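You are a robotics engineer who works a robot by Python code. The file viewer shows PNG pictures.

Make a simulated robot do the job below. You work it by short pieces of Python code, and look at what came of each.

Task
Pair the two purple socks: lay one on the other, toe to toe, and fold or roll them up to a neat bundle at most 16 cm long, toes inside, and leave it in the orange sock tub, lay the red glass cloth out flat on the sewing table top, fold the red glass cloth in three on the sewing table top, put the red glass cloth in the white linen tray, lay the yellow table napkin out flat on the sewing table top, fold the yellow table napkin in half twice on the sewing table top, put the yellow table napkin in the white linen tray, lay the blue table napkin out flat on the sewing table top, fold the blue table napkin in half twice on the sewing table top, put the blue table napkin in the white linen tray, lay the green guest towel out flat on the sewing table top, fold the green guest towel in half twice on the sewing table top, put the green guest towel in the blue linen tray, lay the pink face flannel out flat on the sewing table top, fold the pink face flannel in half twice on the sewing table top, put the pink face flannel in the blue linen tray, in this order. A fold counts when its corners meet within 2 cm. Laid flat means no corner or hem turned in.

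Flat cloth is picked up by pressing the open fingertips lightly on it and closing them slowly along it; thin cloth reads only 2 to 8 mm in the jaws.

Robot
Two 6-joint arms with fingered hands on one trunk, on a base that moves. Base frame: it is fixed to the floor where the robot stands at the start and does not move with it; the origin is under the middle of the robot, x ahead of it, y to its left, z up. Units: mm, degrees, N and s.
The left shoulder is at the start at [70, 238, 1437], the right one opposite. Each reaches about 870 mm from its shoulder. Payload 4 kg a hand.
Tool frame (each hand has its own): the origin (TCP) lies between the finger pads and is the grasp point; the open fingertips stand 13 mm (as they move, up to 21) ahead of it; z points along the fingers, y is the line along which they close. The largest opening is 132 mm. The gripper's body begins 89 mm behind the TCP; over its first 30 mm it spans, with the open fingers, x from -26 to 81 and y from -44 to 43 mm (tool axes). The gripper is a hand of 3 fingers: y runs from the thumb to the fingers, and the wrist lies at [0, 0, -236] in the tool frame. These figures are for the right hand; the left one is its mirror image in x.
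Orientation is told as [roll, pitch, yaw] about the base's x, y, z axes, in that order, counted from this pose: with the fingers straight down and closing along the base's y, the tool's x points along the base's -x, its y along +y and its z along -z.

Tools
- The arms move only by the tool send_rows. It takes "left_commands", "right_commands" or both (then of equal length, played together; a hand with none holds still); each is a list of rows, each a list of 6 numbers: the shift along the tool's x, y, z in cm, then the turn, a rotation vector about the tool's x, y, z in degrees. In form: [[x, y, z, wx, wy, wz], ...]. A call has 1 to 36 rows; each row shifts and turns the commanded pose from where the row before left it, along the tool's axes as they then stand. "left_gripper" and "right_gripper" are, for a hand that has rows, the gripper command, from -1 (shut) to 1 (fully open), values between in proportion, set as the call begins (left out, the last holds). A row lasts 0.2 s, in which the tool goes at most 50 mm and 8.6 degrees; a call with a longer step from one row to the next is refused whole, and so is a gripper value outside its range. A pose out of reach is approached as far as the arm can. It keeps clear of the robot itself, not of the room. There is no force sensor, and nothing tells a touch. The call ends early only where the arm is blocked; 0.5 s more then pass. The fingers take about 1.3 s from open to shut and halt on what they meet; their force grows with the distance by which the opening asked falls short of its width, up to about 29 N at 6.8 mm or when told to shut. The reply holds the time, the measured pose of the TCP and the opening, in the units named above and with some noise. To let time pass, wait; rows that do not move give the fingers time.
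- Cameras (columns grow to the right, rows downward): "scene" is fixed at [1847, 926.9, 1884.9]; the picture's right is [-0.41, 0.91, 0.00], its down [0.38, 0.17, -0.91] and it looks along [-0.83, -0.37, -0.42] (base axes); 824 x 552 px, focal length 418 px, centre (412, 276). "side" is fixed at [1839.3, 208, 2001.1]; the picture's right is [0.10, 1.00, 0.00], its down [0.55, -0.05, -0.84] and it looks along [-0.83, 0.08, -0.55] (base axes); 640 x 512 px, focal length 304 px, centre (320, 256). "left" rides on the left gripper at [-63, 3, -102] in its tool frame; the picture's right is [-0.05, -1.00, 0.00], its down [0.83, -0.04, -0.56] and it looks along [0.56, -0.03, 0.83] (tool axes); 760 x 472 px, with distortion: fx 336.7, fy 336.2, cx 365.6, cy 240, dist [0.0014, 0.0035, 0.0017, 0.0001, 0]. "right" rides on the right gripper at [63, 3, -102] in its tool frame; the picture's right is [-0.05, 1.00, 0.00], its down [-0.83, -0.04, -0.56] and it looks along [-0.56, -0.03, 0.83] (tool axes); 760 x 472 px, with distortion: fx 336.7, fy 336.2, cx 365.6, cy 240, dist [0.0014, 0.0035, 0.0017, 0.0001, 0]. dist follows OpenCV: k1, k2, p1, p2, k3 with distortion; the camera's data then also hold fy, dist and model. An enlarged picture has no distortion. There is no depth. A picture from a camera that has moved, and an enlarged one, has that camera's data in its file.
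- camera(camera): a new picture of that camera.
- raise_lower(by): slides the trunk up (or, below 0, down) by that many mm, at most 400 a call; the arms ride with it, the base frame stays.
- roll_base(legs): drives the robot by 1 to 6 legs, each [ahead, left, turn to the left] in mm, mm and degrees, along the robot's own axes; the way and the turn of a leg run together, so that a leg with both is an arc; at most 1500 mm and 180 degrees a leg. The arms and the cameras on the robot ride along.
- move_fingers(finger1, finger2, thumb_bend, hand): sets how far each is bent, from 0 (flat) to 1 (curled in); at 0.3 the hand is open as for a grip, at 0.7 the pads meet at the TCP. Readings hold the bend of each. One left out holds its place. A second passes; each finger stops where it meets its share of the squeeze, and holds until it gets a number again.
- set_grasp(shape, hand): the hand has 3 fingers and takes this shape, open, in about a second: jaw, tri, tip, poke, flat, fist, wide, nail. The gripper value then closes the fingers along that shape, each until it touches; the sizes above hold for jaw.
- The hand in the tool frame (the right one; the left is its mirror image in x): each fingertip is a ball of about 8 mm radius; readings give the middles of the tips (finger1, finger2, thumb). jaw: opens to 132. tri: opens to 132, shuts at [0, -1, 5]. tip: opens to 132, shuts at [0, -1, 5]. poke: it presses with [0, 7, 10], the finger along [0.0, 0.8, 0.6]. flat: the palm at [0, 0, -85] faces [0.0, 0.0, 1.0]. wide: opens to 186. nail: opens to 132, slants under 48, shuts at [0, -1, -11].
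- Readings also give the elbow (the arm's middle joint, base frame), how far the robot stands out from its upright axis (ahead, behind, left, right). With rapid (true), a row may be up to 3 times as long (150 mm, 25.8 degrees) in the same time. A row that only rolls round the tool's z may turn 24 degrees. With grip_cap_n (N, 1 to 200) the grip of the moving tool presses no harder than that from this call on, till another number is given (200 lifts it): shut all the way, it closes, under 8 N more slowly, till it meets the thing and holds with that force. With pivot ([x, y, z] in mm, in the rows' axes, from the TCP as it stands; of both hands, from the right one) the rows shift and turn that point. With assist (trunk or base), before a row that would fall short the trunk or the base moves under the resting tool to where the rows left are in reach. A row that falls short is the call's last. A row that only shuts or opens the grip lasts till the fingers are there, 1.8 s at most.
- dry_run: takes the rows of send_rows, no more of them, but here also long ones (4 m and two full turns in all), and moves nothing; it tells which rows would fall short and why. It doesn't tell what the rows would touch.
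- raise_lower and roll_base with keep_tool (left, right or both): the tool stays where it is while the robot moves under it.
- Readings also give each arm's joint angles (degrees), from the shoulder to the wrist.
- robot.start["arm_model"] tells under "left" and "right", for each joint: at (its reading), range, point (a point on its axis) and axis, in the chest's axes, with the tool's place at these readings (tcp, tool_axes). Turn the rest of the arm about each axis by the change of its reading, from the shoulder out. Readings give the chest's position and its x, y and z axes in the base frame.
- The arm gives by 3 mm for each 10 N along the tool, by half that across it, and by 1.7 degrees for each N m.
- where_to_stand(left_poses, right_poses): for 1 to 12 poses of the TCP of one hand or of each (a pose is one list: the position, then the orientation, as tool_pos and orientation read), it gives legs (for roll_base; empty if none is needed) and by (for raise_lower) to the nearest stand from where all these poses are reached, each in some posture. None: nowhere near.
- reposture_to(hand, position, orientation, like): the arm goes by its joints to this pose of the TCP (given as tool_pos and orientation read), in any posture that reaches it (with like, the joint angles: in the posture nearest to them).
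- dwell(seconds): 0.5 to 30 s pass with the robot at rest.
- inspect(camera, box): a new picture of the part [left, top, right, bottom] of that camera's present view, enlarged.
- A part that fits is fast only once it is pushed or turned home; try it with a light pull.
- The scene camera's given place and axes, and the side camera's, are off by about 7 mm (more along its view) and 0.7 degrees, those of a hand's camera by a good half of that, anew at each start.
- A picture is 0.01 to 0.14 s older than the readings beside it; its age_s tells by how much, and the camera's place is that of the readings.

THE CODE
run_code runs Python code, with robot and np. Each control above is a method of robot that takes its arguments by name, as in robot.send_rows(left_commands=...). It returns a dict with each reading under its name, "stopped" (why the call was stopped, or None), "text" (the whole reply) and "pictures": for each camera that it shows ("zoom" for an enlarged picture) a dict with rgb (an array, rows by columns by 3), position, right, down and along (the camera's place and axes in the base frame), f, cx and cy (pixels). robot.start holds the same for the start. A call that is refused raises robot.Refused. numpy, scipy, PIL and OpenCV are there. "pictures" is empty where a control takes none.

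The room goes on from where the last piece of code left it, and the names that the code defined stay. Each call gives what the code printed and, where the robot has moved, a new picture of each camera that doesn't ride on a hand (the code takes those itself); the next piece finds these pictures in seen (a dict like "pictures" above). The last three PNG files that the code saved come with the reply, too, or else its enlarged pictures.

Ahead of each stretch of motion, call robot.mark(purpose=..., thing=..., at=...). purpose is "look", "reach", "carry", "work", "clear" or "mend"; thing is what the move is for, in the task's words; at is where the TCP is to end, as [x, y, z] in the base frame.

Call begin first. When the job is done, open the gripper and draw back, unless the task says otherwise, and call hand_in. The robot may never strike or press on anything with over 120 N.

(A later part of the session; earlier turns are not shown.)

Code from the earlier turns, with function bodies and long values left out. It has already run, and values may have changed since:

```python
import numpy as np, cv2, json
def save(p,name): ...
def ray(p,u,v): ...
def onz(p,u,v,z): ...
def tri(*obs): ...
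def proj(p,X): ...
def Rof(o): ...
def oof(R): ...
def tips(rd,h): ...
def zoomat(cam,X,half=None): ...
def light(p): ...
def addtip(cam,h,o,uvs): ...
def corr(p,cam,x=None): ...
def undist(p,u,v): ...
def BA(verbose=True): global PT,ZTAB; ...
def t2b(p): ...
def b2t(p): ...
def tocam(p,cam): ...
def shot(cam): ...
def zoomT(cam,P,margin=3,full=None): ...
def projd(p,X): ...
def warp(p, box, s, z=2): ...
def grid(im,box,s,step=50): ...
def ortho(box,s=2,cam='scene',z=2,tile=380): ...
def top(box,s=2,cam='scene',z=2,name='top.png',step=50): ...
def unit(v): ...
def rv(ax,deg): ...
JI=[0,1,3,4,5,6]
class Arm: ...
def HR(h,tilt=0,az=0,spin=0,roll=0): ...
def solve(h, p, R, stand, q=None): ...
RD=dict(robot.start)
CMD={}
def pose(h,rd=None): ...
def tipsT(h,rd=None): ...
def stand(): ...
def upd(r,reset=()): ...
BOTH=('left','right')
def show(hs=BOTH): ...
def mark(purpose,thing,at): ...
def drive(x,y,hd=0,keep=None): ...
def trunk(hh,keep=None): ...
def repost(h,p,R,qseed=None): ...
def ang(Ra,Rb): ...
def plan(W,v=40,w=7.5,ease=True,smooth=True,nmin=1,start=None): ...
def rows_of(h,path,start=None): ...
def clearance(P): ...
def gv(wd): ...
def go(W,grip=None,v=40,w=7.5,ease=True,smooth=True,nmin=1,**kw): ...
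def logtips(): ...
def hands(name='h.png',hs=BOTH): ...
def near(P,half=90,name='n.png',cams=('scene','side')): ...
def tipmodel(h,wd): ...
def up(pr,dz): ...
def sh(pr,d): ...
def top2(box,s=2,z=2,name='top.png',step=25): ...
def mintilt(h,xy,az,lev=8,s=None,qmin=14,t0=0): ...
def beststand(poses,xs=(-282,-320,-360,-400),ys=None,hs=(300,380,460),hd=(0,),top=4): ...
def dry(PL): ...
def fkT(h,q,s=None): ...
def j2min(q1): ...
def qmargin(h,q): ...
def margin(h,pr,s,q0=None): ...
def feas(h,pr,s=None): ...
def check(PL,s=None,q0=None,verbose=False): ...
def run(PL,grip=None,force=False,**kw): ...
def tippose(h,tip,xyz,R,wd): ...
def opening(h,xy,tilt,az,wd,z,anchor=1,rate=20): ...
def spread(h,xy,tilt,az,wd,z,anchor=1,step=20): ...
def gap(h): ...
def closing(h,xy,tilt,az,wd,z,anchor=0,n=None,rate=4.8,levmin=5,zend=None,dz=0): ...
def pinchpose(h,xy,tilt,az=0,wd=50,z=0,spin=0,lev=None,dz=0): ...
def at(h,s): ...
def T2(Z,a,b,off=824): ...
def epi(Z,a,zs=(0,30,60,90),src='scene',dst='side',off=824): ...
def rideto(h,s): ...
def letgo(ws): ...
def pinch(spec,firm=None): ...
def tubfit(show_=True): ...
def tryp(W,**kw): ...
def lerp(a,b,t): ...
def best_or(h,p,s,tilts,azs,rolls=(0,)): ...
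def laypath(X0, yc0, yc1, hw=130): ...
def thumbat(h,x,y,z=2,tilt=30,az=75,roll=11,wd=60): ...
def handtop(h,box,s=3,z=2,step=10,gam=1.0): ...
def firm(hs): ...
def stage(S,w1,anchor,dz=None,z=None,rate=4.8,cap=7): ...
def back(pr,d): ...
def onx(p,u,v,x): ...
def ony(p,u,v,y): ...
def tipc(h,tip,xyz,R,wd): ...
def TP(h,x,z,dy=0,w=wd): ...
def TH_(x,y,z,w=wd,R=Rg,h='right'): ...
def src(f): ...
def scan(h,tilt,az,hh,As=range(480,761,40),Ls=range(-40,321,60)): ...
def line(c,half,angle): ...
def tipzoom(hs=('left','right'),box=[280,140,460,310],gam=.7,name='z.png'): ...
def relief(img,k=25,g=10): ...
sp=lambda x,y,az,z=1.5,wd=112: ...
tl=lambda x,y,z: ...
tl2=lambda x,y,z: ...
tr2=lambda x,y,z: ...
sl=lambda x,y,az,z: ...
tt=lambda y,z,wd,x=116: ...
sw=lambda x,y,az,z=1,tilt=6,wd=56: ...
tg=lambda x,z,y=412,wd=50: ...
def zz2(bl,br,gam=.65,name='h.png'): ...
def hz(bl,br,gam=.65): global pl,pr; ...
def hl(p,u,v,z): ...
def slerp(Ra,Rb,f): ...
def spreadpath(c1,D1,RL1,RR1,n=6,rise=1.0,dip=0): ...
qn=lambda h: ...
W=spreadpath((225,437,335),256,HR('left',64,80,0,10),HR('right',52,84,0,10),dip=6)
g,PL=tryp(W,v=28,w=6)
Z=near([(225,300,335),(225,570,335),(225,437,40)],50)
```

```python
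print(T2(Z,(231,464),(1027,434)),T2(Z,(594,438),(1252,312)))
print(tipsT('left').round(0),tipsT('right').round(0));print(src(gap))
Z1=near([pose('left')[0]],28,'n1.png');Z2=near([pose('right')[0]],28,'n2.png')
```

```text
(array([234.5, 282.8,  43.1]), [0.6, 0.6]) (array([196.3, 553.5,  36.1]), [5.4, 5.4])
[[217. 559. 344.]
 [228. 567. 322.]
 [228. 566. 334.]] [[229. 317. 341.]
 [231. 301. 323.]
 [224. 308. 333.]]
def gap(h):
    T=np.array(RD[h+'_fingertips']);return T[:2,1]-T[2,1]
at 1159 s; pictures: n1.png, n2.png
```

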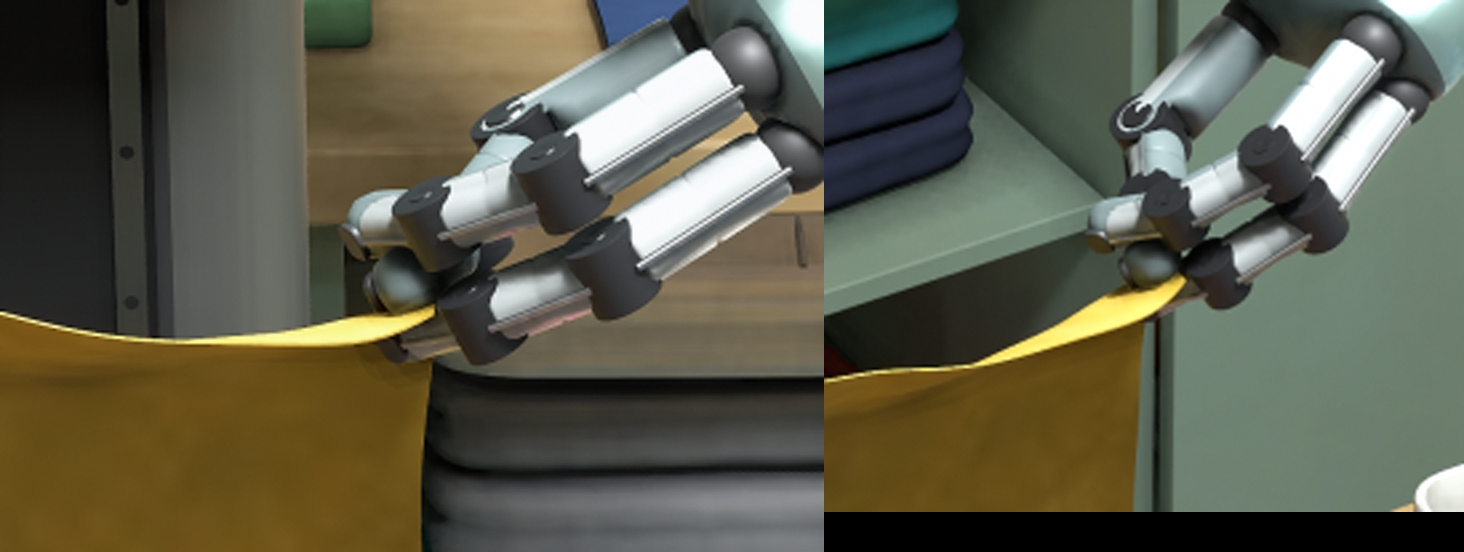

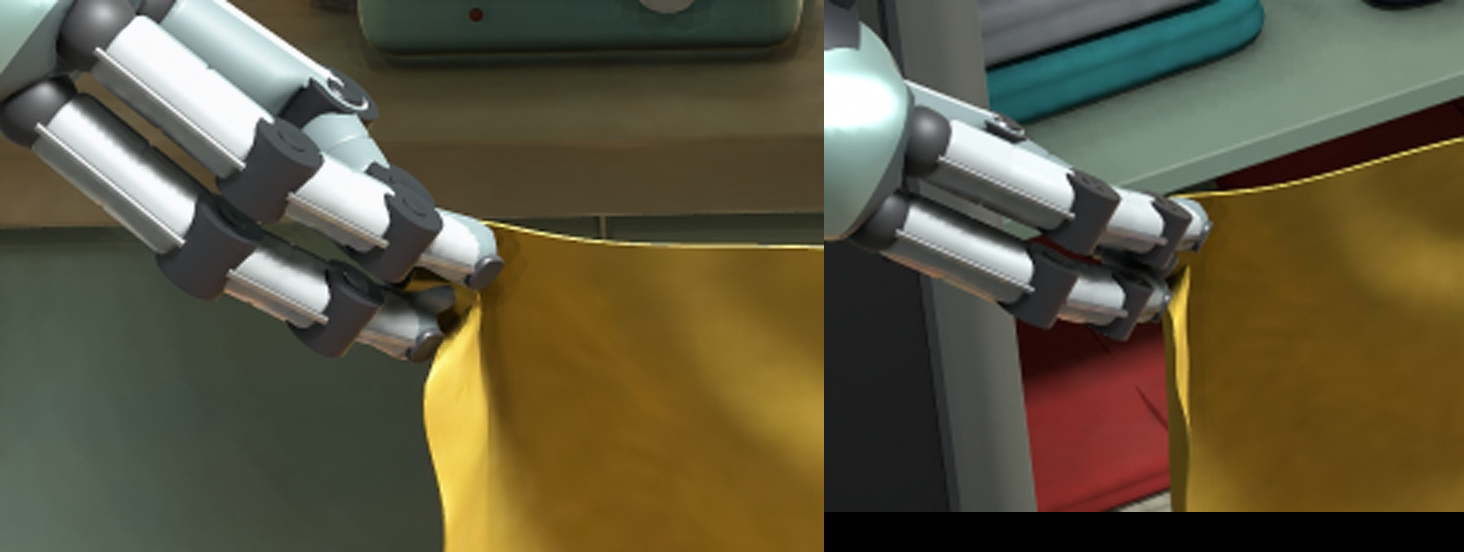

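```python
def two(pts,yc,D,tl=(64,52),az=(80,84),dx=(0,0),dz=(0,0)):
    W={'left':[],'right':[]}
    for q in pts:
        x,z,rl,rr=q[:4]
        W['left'].append((np.array([x+dx[0],yc+D/2,z+dz[0]]),HR('left',tl[0],az[0],0,rl)))
        W['right'].append((np.array([x+dx[1],yc-D/2,z+dz[1]]),HR('right',tl[1],az[1],0,rr)))
    return W
W=two([(246,318,10,10),(240,297,10,10),(212,286,10,12),(178,262,10,16),(135,218,10,20)],443,258,dx=(4,-4),dz=(3,-2))
mark('work','yellow table napkin',W['right'][-1][0])
g,PL=tryp(W,v=16)
if g: run(PL)
show(BOTH);print(gap('left'),gap('right'))
Z=near([(135,300,215),(135,570,215),(260,437,0)],40)
top2((0,330,240,640),s=2)
```

```text
left tcp [137.4 575.  217.5] err [-1.6  3.  -3.5] ang 0.3 w 0.1 tipz [219.7 197.8 210.3] q [ 37.  17.  86.  77. -93.  24.]
right tcp [130.8 312.6 215.4] err [-0.2 -1.4 -0.6] ang 0.4 w 0.3 tipz [213.5 196.2 204.8] q [ 36.  12.  95.  62. -98.  20.]
stand [-474.4  437.7    0.   402.3] t 1162.3
[-11.   -2.1] [2.9 3.4]
at 1163 s; pictures: scene, side, n.png, top.png
```

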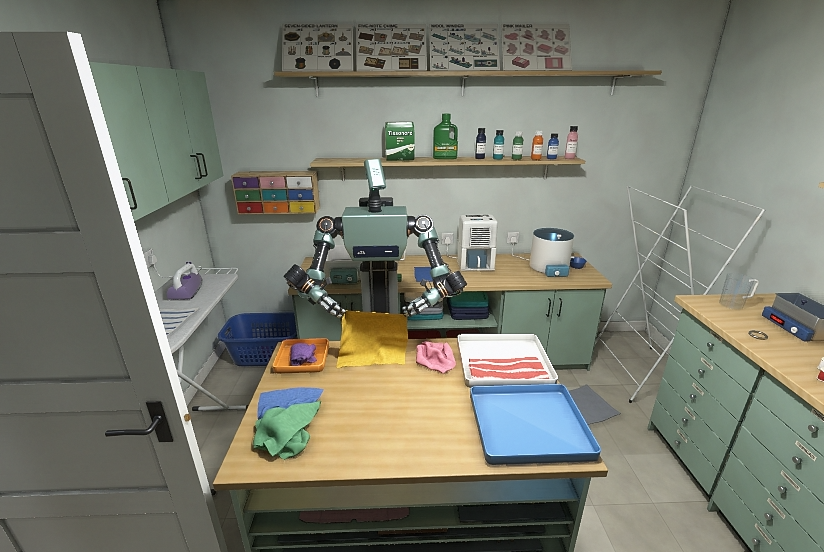

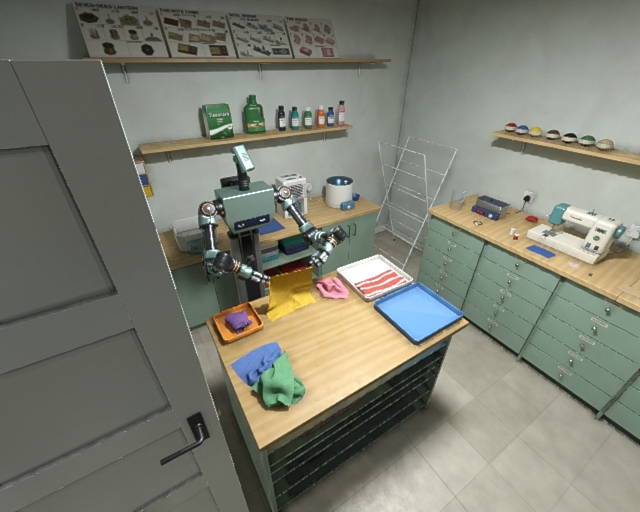

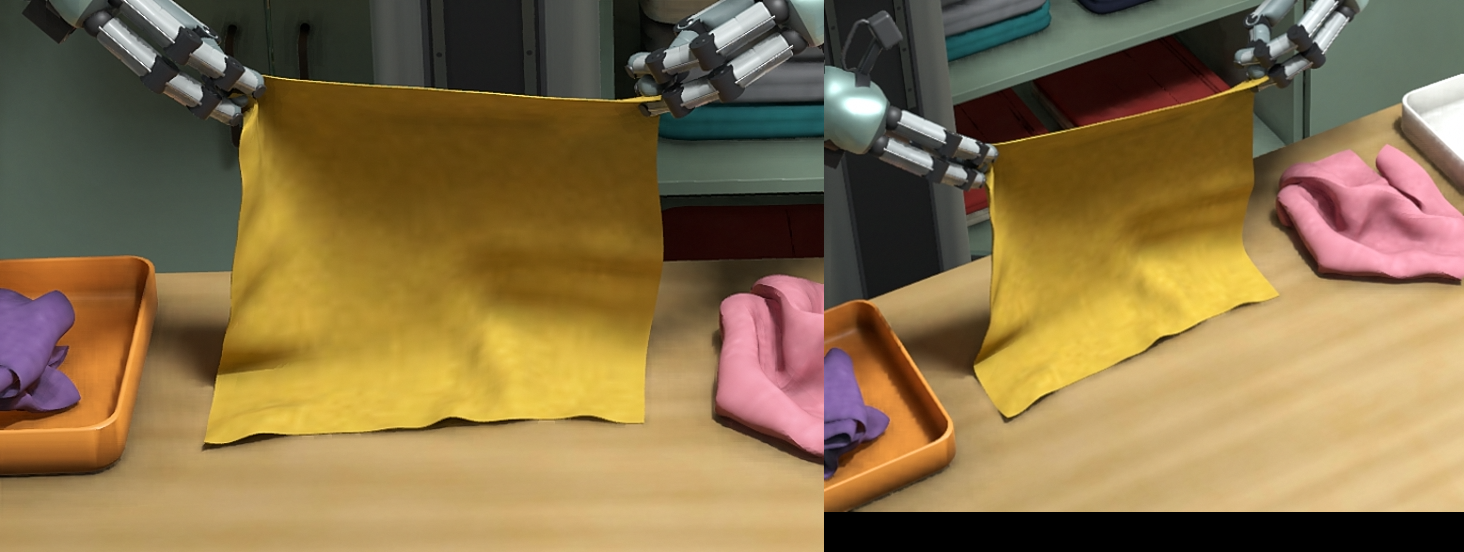

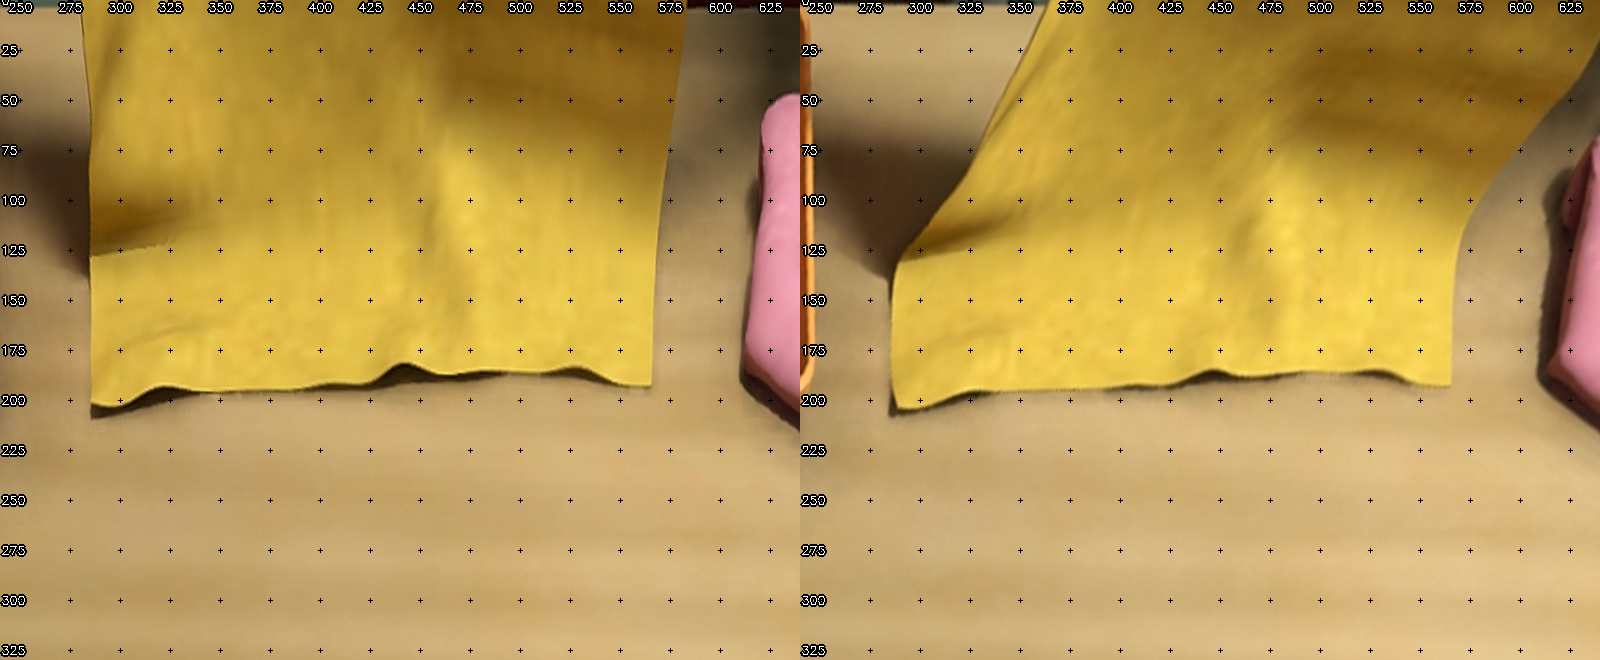

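```python
W=two([(92,180,10,22),(52,142,10,20),(42,126,10,10),(70,120,6,-6),(110,106,2,-22),(146,78,-2,-36),(168,52,-6,-48)],432,258,dx=(-4,4),dz=(3,-2),az=(78,78))
mark('work','yellow table napkin',W['right'][-1][0])
g,PL=tryp(W,v=20)
if g: run(PL)
show(BOTH);print(gap('left'),gap('right'))
Z=near([(40,290,0),(200,570,60)],40)
P=hands('h.png')
```

```text
right rows 17 ikerr 77.3 clear 117 maxdq 35 min|q5| 88 margins [ 81.  26.  -8.  97.   9. 136.] q [  67.    8.    2.   57. -106.   22.]
right hand would fall short: row 15, 16, 17 (row 15: the arm is stretched; short by 10.0 mm and 3.0 degrees; no clear posture reaches the last pose from here; it does with the base 71.0 mm ahead and -71.0 to the left and the trunk moved by -150.0; it does with
left tcp [137.4 575.  217.5] err [-1.6  3.  -3.5] ang 0.3 w 0.1 tipz [219.7 197.8 210.3] q [ 37.  17.  86.  77. -93.  24.]
right tcp [130.8 312.6 215.4] err [-0.2 -1.4 -0.6] ang 0.4 w 0.3 tipz [213.5 196.2 204.8] q [ 36.  12.  95.  62. -98.  20.]
stand [-474.4  437.7    0.   402.3] t 1162.3
[-11.   -2.1] [2.9 3.4]
at 1163 s; pictures: scene, side, n.png, h.png
```

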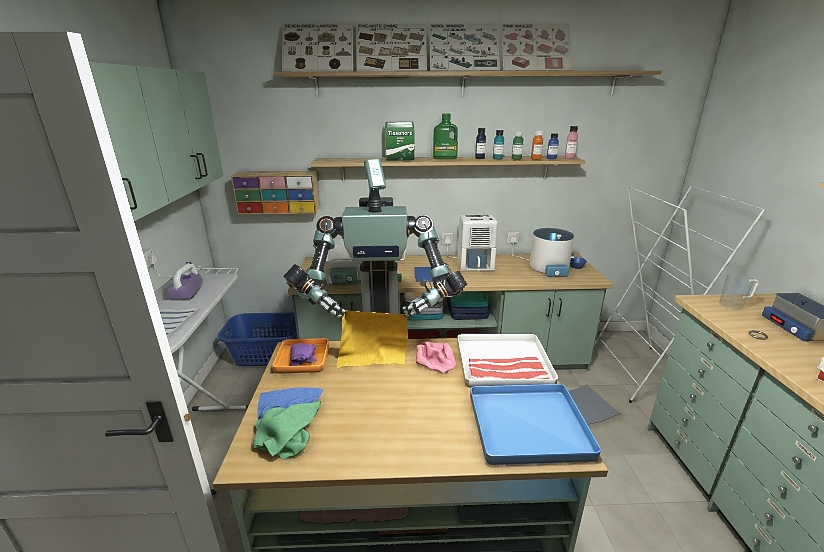

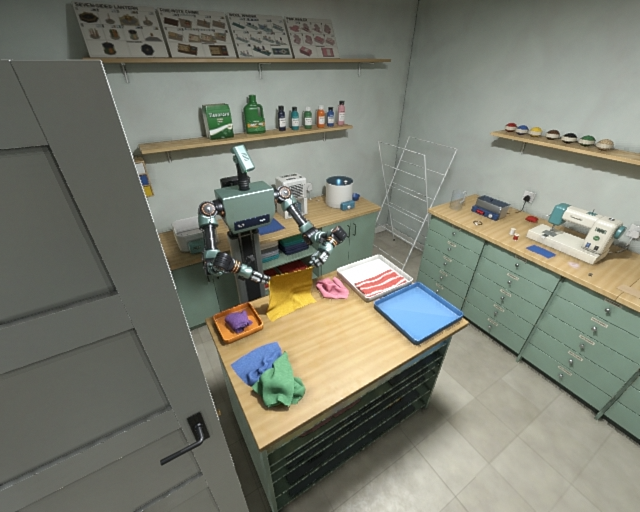

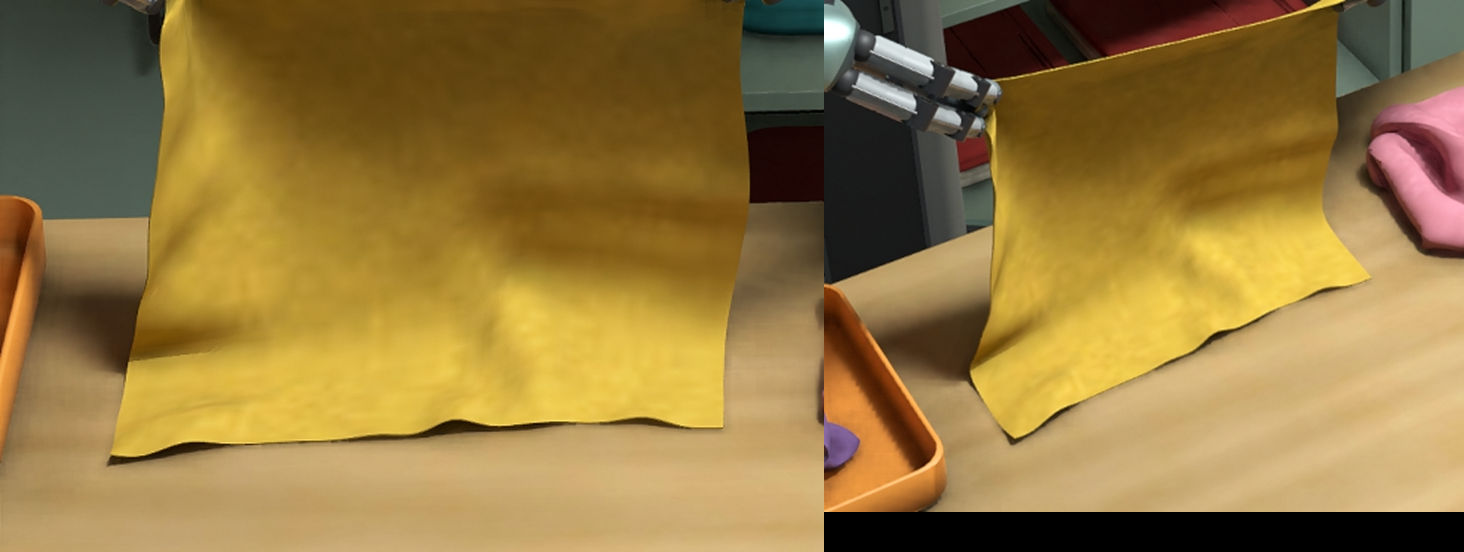

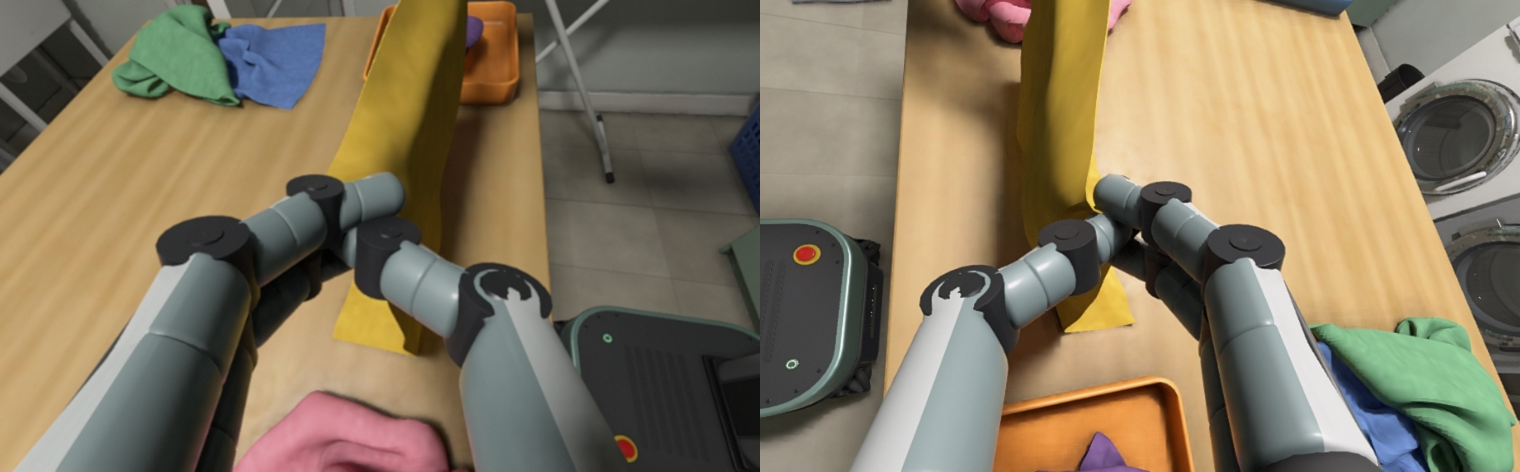

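```python
def two(pts,yc,D,dx=(0,0),dz=(0,0)):
    W={'left':[],'right':[]}
    for q in pts:
        x,z,aL=q[:3];aR=q[3] if len(q)>3 else aL
        W['left'].append((np.array([x+dx[0],yc+D/2,z+dz[0]]),HR('left',*aL)))
        W['right'].append((np.array([x+dx[1],yc-D/2,z+dz[1]]),HR('right',*aR)))
    return W
W=two([(92,180,(64,80,0,10),(52,84,0,22)),(52,142,(64,80,0,10),(54,84,0,20)),(42,126,(64,80,0,10),(56,82,0,12)),(70,120,(63,80,0,6),(57,80,-6,2)),(110,106,(62,80,-3,2),(57,74,-18,0)),(146,78,(60,80,-6,0),(56,70,-32,0)),(168,52,(58,80,-10,0),(56,70,-46,0))],432,258,dx=(-4,4),dz=(3,-2))
mark('work','yellow table napkin',W['right'][-1][0])
g,PL=tryp(W,v=20)
if g: run(PL)
show(BOTH);print(gap('left'),gap('right'))
Z=near([(40,290,0),(200,570,60)],40)
P=hands('h.png')
```

```text
left tcp [163.9 561.2  51.7] err [-0.1  0.2 -3.3] ang 0.2 w 0.1 tipz [55.3 31.2 43. ] q [ 38.  10.  58.  65. -89.  18.]
right tcp [173.4 301.4  49.1] err [ 1.4 -1.6 -0.9] ang 0.3 w 0.3 tipz [44.9 31.2 40.2] q [ 33.  10.  67.  62. -83.  63.]
stand [-474.4  437.7    0.   402.3] t 1166.7
[-12.4  -3.5] [2.9 2.2]
at 1167 s; pictures: scene, side, n.png, h.png
```

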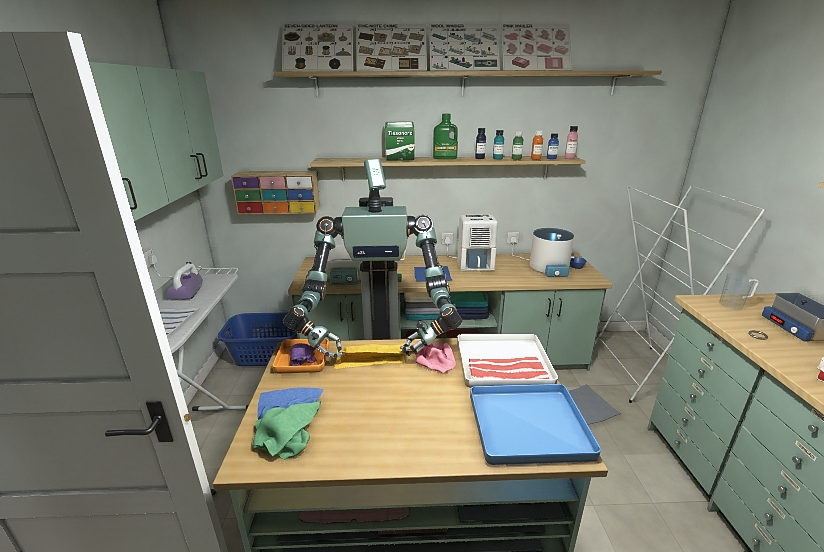

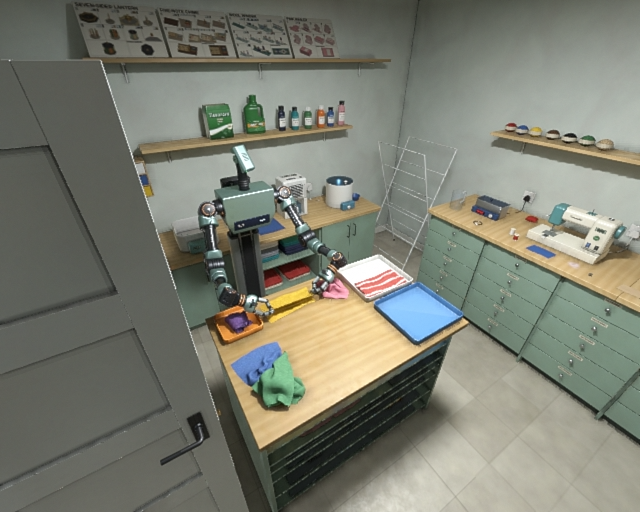

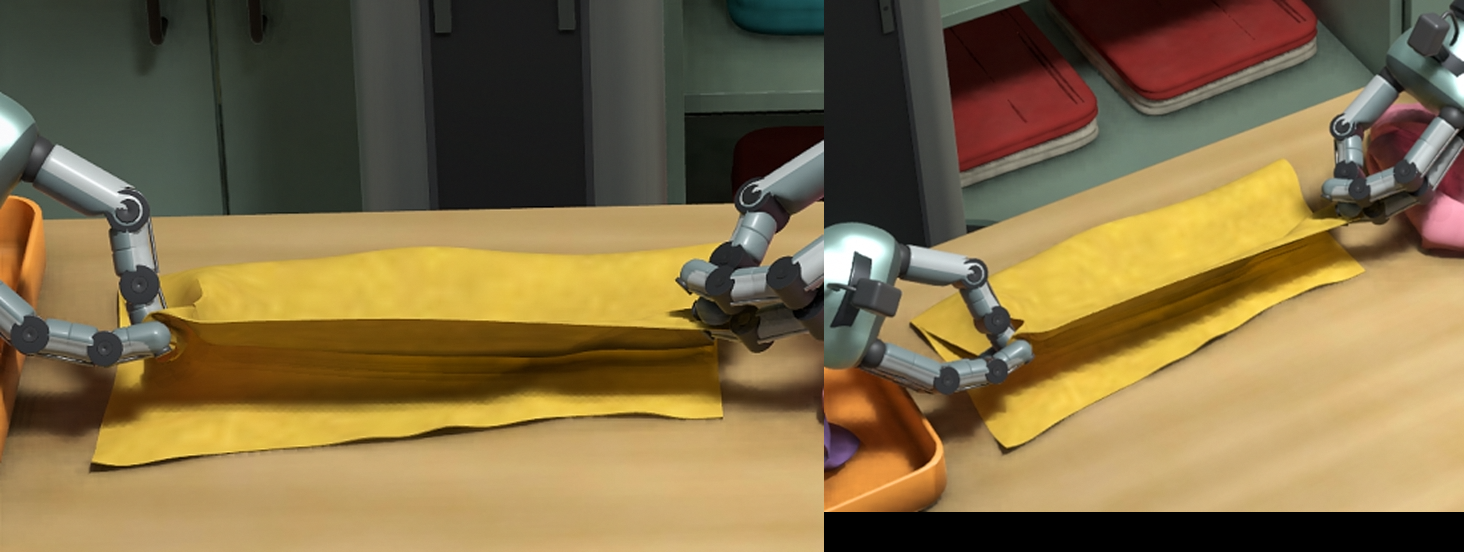

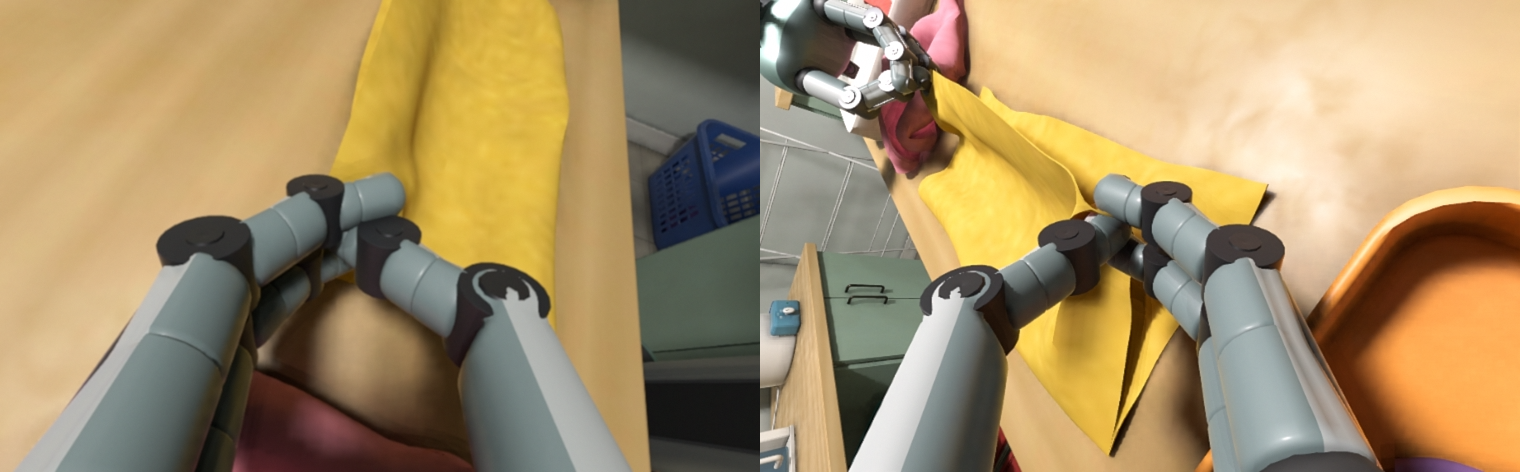

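```python
top2((0,260,240,640),s=2)
print(T2(Z,(92,463),(1003,448)),T2(Z,(722,415),(1364,268)))
print(tipsT('left').round(0),tipsT('right').round(0))
Z1=near([pose('left')[0]],40,'n1.png');Z2=near([pose('right')[0]],40,'n2.png')
```

```text
(array([209.6, 278.4,   3.8]), [0.0, 0.0]) (array([183.3, 565.5,   2.5]), [0.4, 0.4])
[[161. 554.  63.]
 [164. 563.  39.]
 [170. 562.  51.]] [[187. 307.  53.]
 [165. 303.  39.]
 [173. 305.  48.]]
at 1167 s; pictures: top.png, n1.png, n2.png
```

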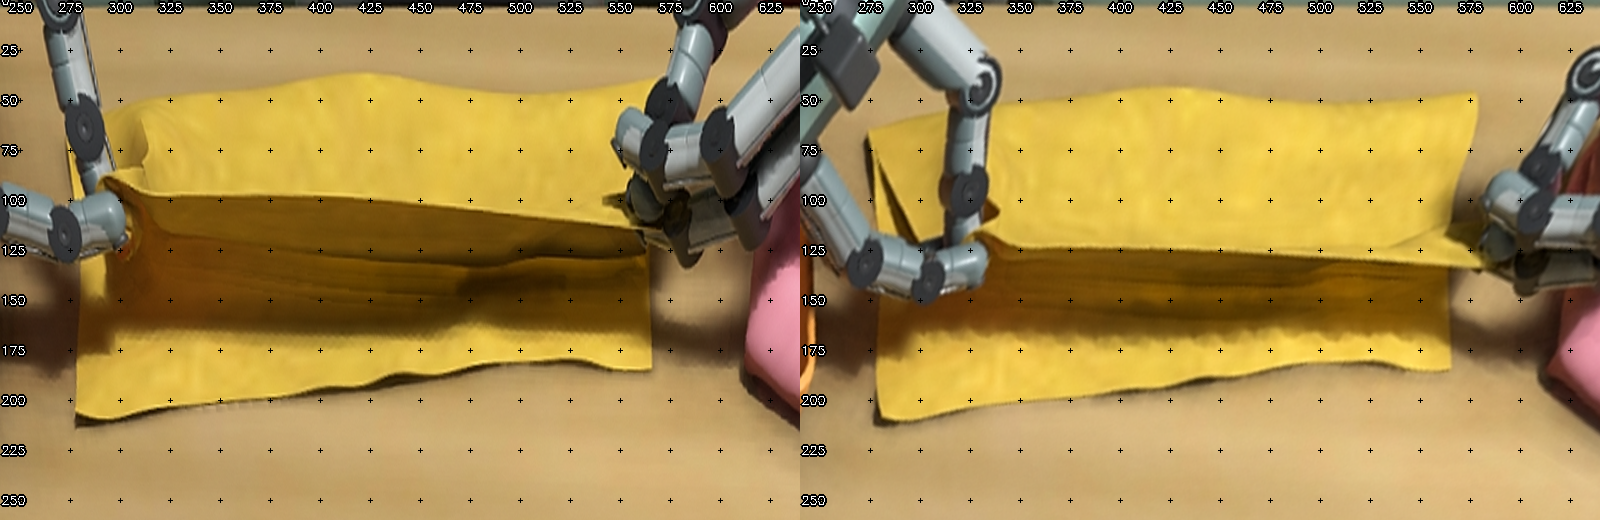

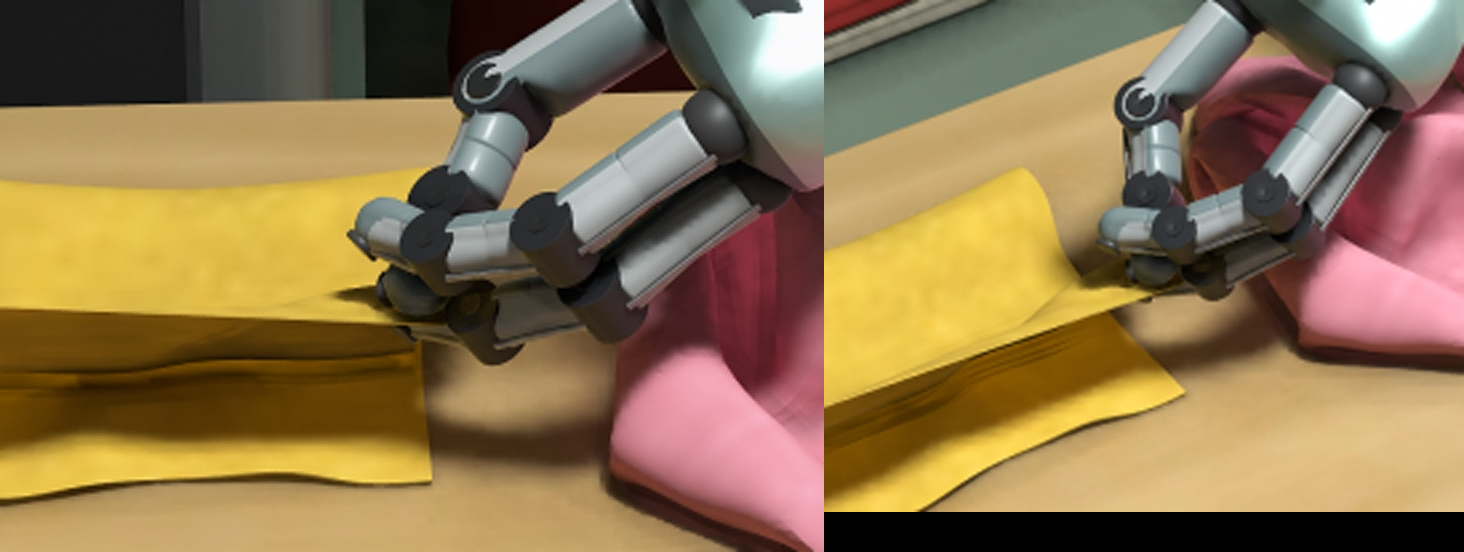

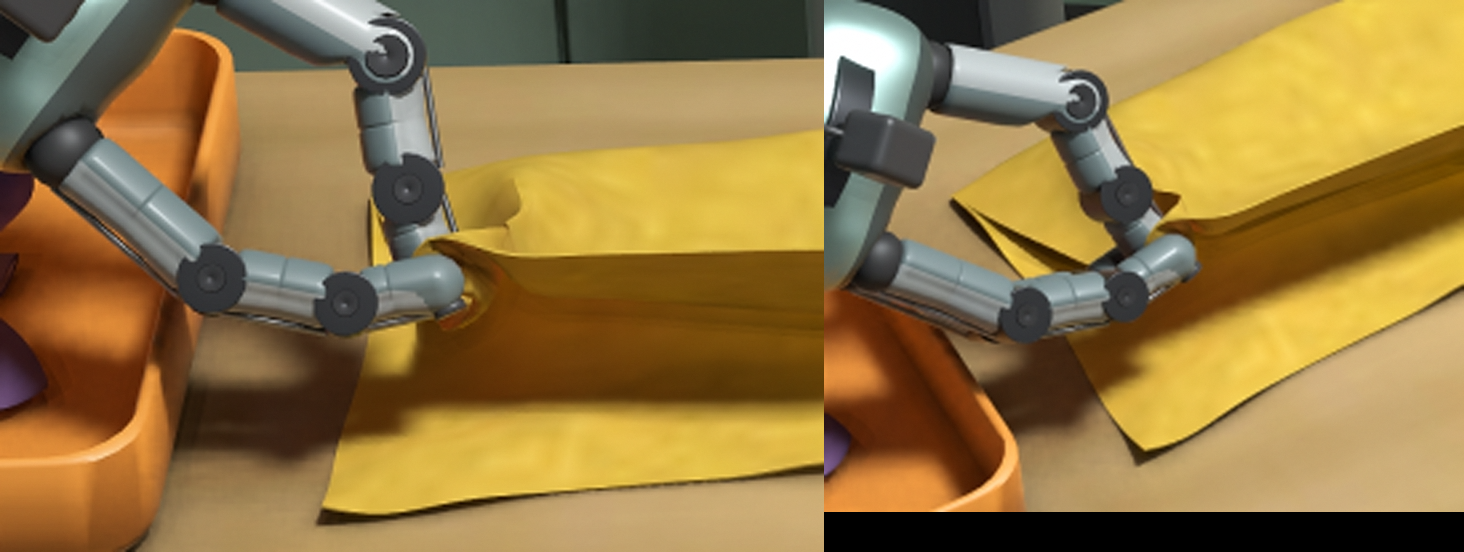

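```python
W={'left':[(np.array([172,559,40.]),HR('left',58,80,-14,0)),(np.array([177,557,25.]),HR('left',57,80,-18,0))],
   'right':[(np.array([190,298,36.]),HR('right',57,74,-60,0)),(np.array([201,297,24.]),HR('right',58,78,-72,0))]}
mark('work','yellow table napkin',W['right'][-1][0])
g,PL=tryp(W,v=10,w=6)
if g: run(PL)
show(BOTH);print(gap('left'),gap('right'))
top2((0,260,240,640),s=2)
Z1=near([pose('left')[0]],40,'n1.png');Z2=near([pose('right')[0]],40,'n2.png')
```

```text
left tcp [175.7 558.4  22.1] err [-1.3  1.4 -2.9] ang 0.2 w 0.1 tipz [25.9  1.7 12.7] q [ 42.   8.  47.  63. -86.  20.]
right tcp [203.  296.9  23.6] err [ 2.  -0.1 -0.4] ang 0.5 w 0.3 tipz [15.  10.3 16.1] q [ 50.   9.  31.  64. -82.  67.]
stand [-474.5  438.1    0.   402.3] t 1168.5
[-12.4  -3.5] [2.9 1.6]
at 1169 s; pictures: scene, side, top.png, n1.png, n2.png
```

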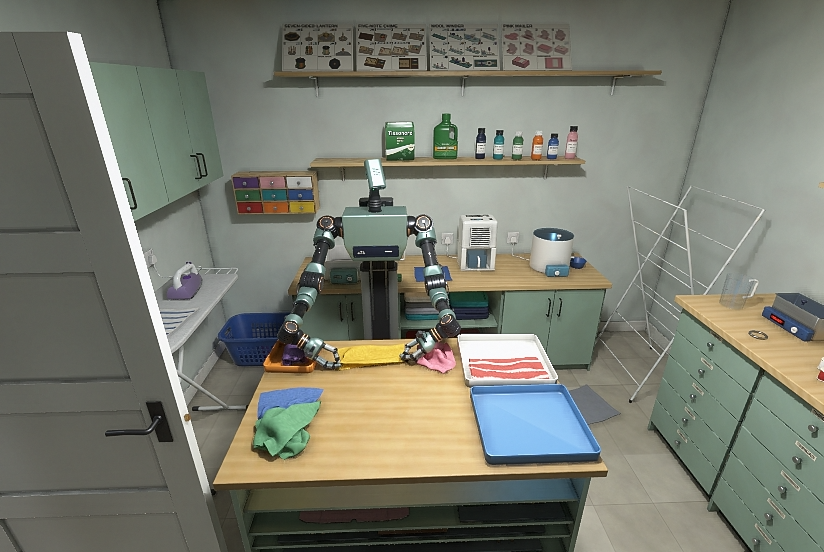

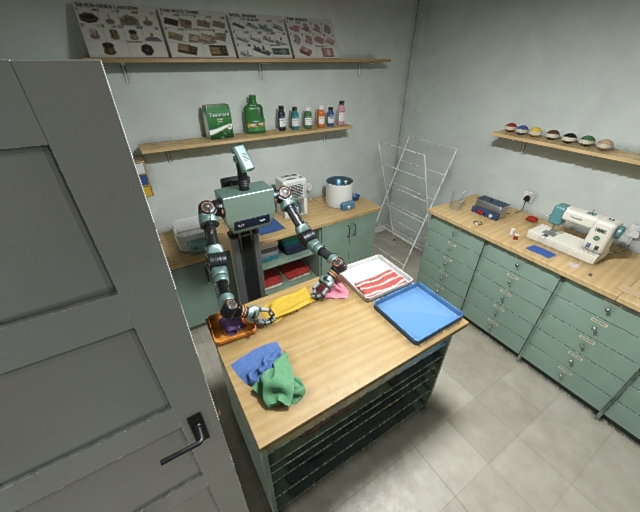

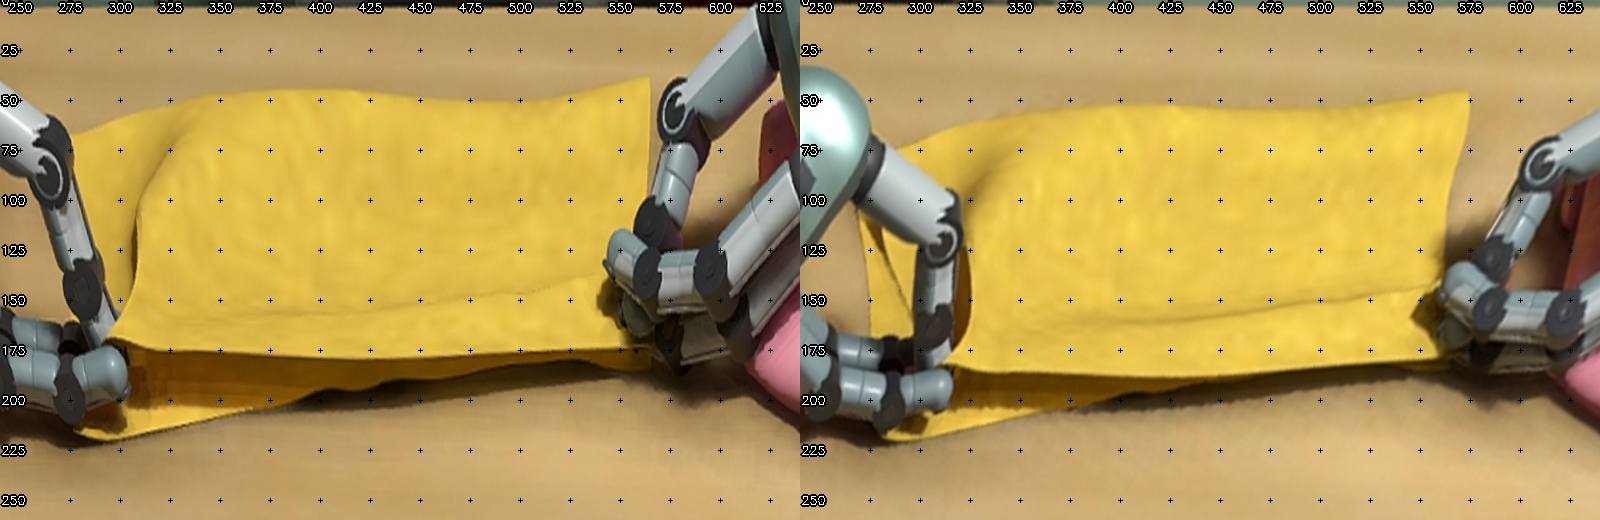

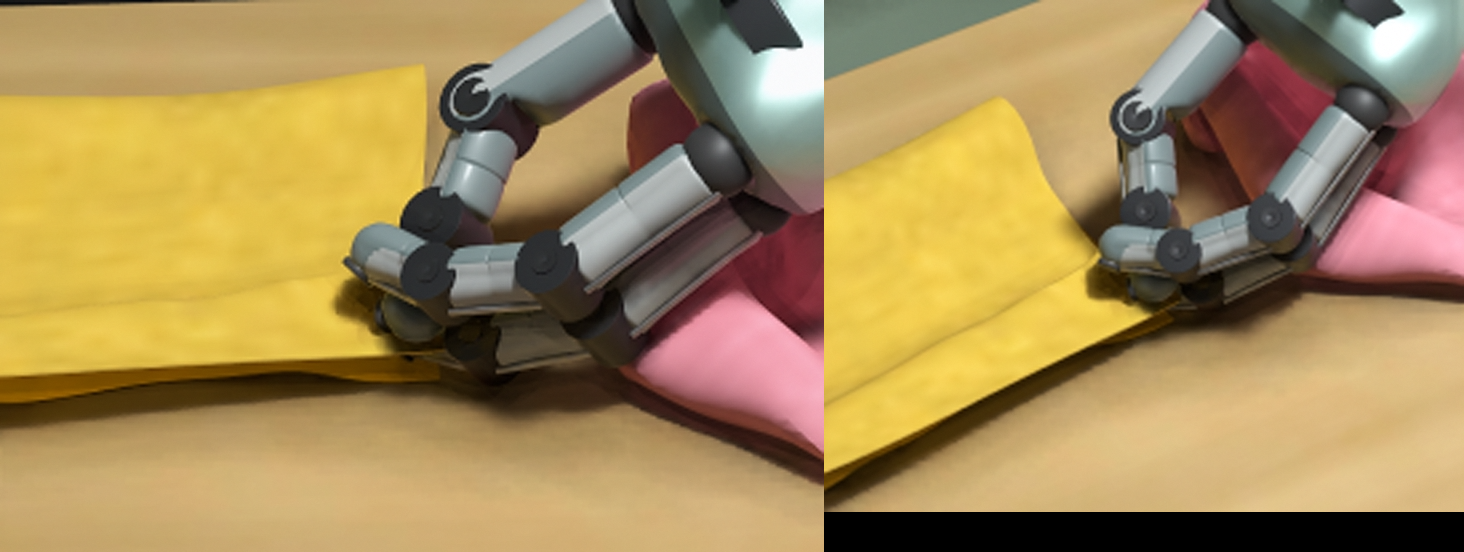

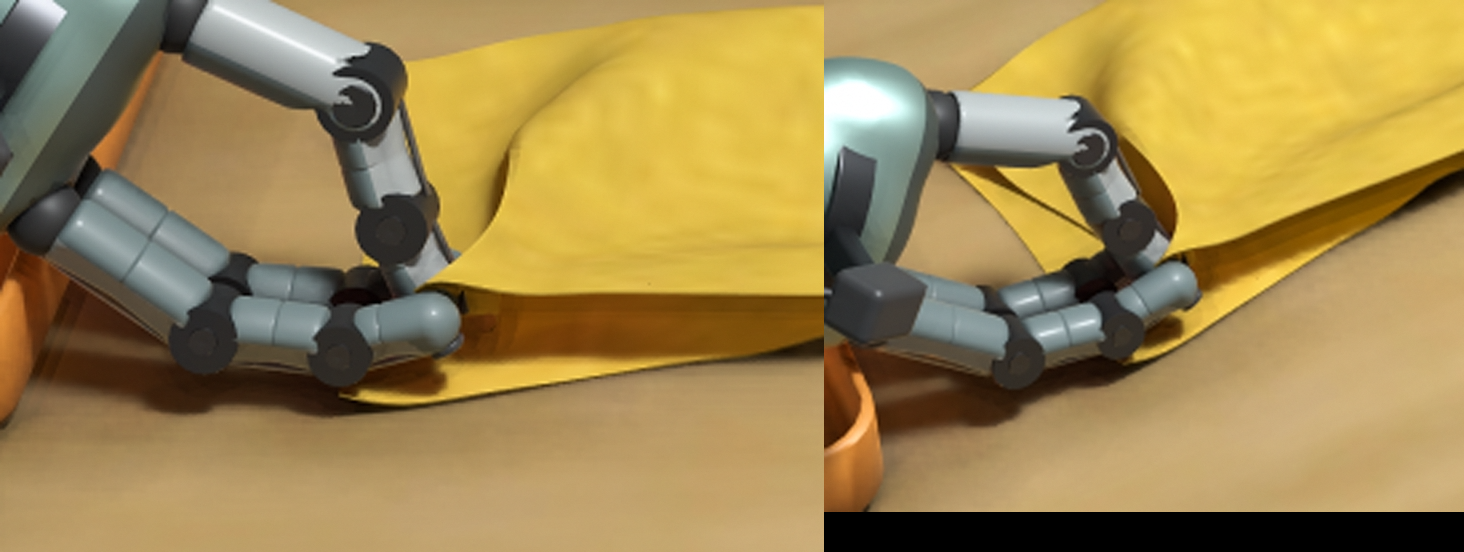

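```python
pL,RL=CMD['left'];pR,RR=CMD['right']
mark('clear','yellow table napkin',pR+[0,-50,40])
# open with the lower members anchored
PL={'left':[(pL+RL[:,1]*d+[0,0,dz],RL) for d,dz in((3,1),(7,3),(9,4))],'right':[(pR-RR[:,1]*d+[2*i,-1*i,0],RR) for i,d in enumerate((4,9,11))]}
run(PL,grip={'left':30,'right':32})
top2((0,260,240,640),s=2)
Z1=near([pose('left')[0]],40,'n1.png');Z2=near([pose('right')[0]],40,'n2.png')
print(tipsT('left').round(0),tipsT('right').round(0))
```

```text
[[209. 561.  29.]
 [202. 574.  10.]
 [158. 550.  33.]] [[221. 291.  16.]
 [198. 293.  14.]
 [199. 318.  55.]]
at 1171 s; pictures: scene, side, top.png, n1.png, n2.png
```

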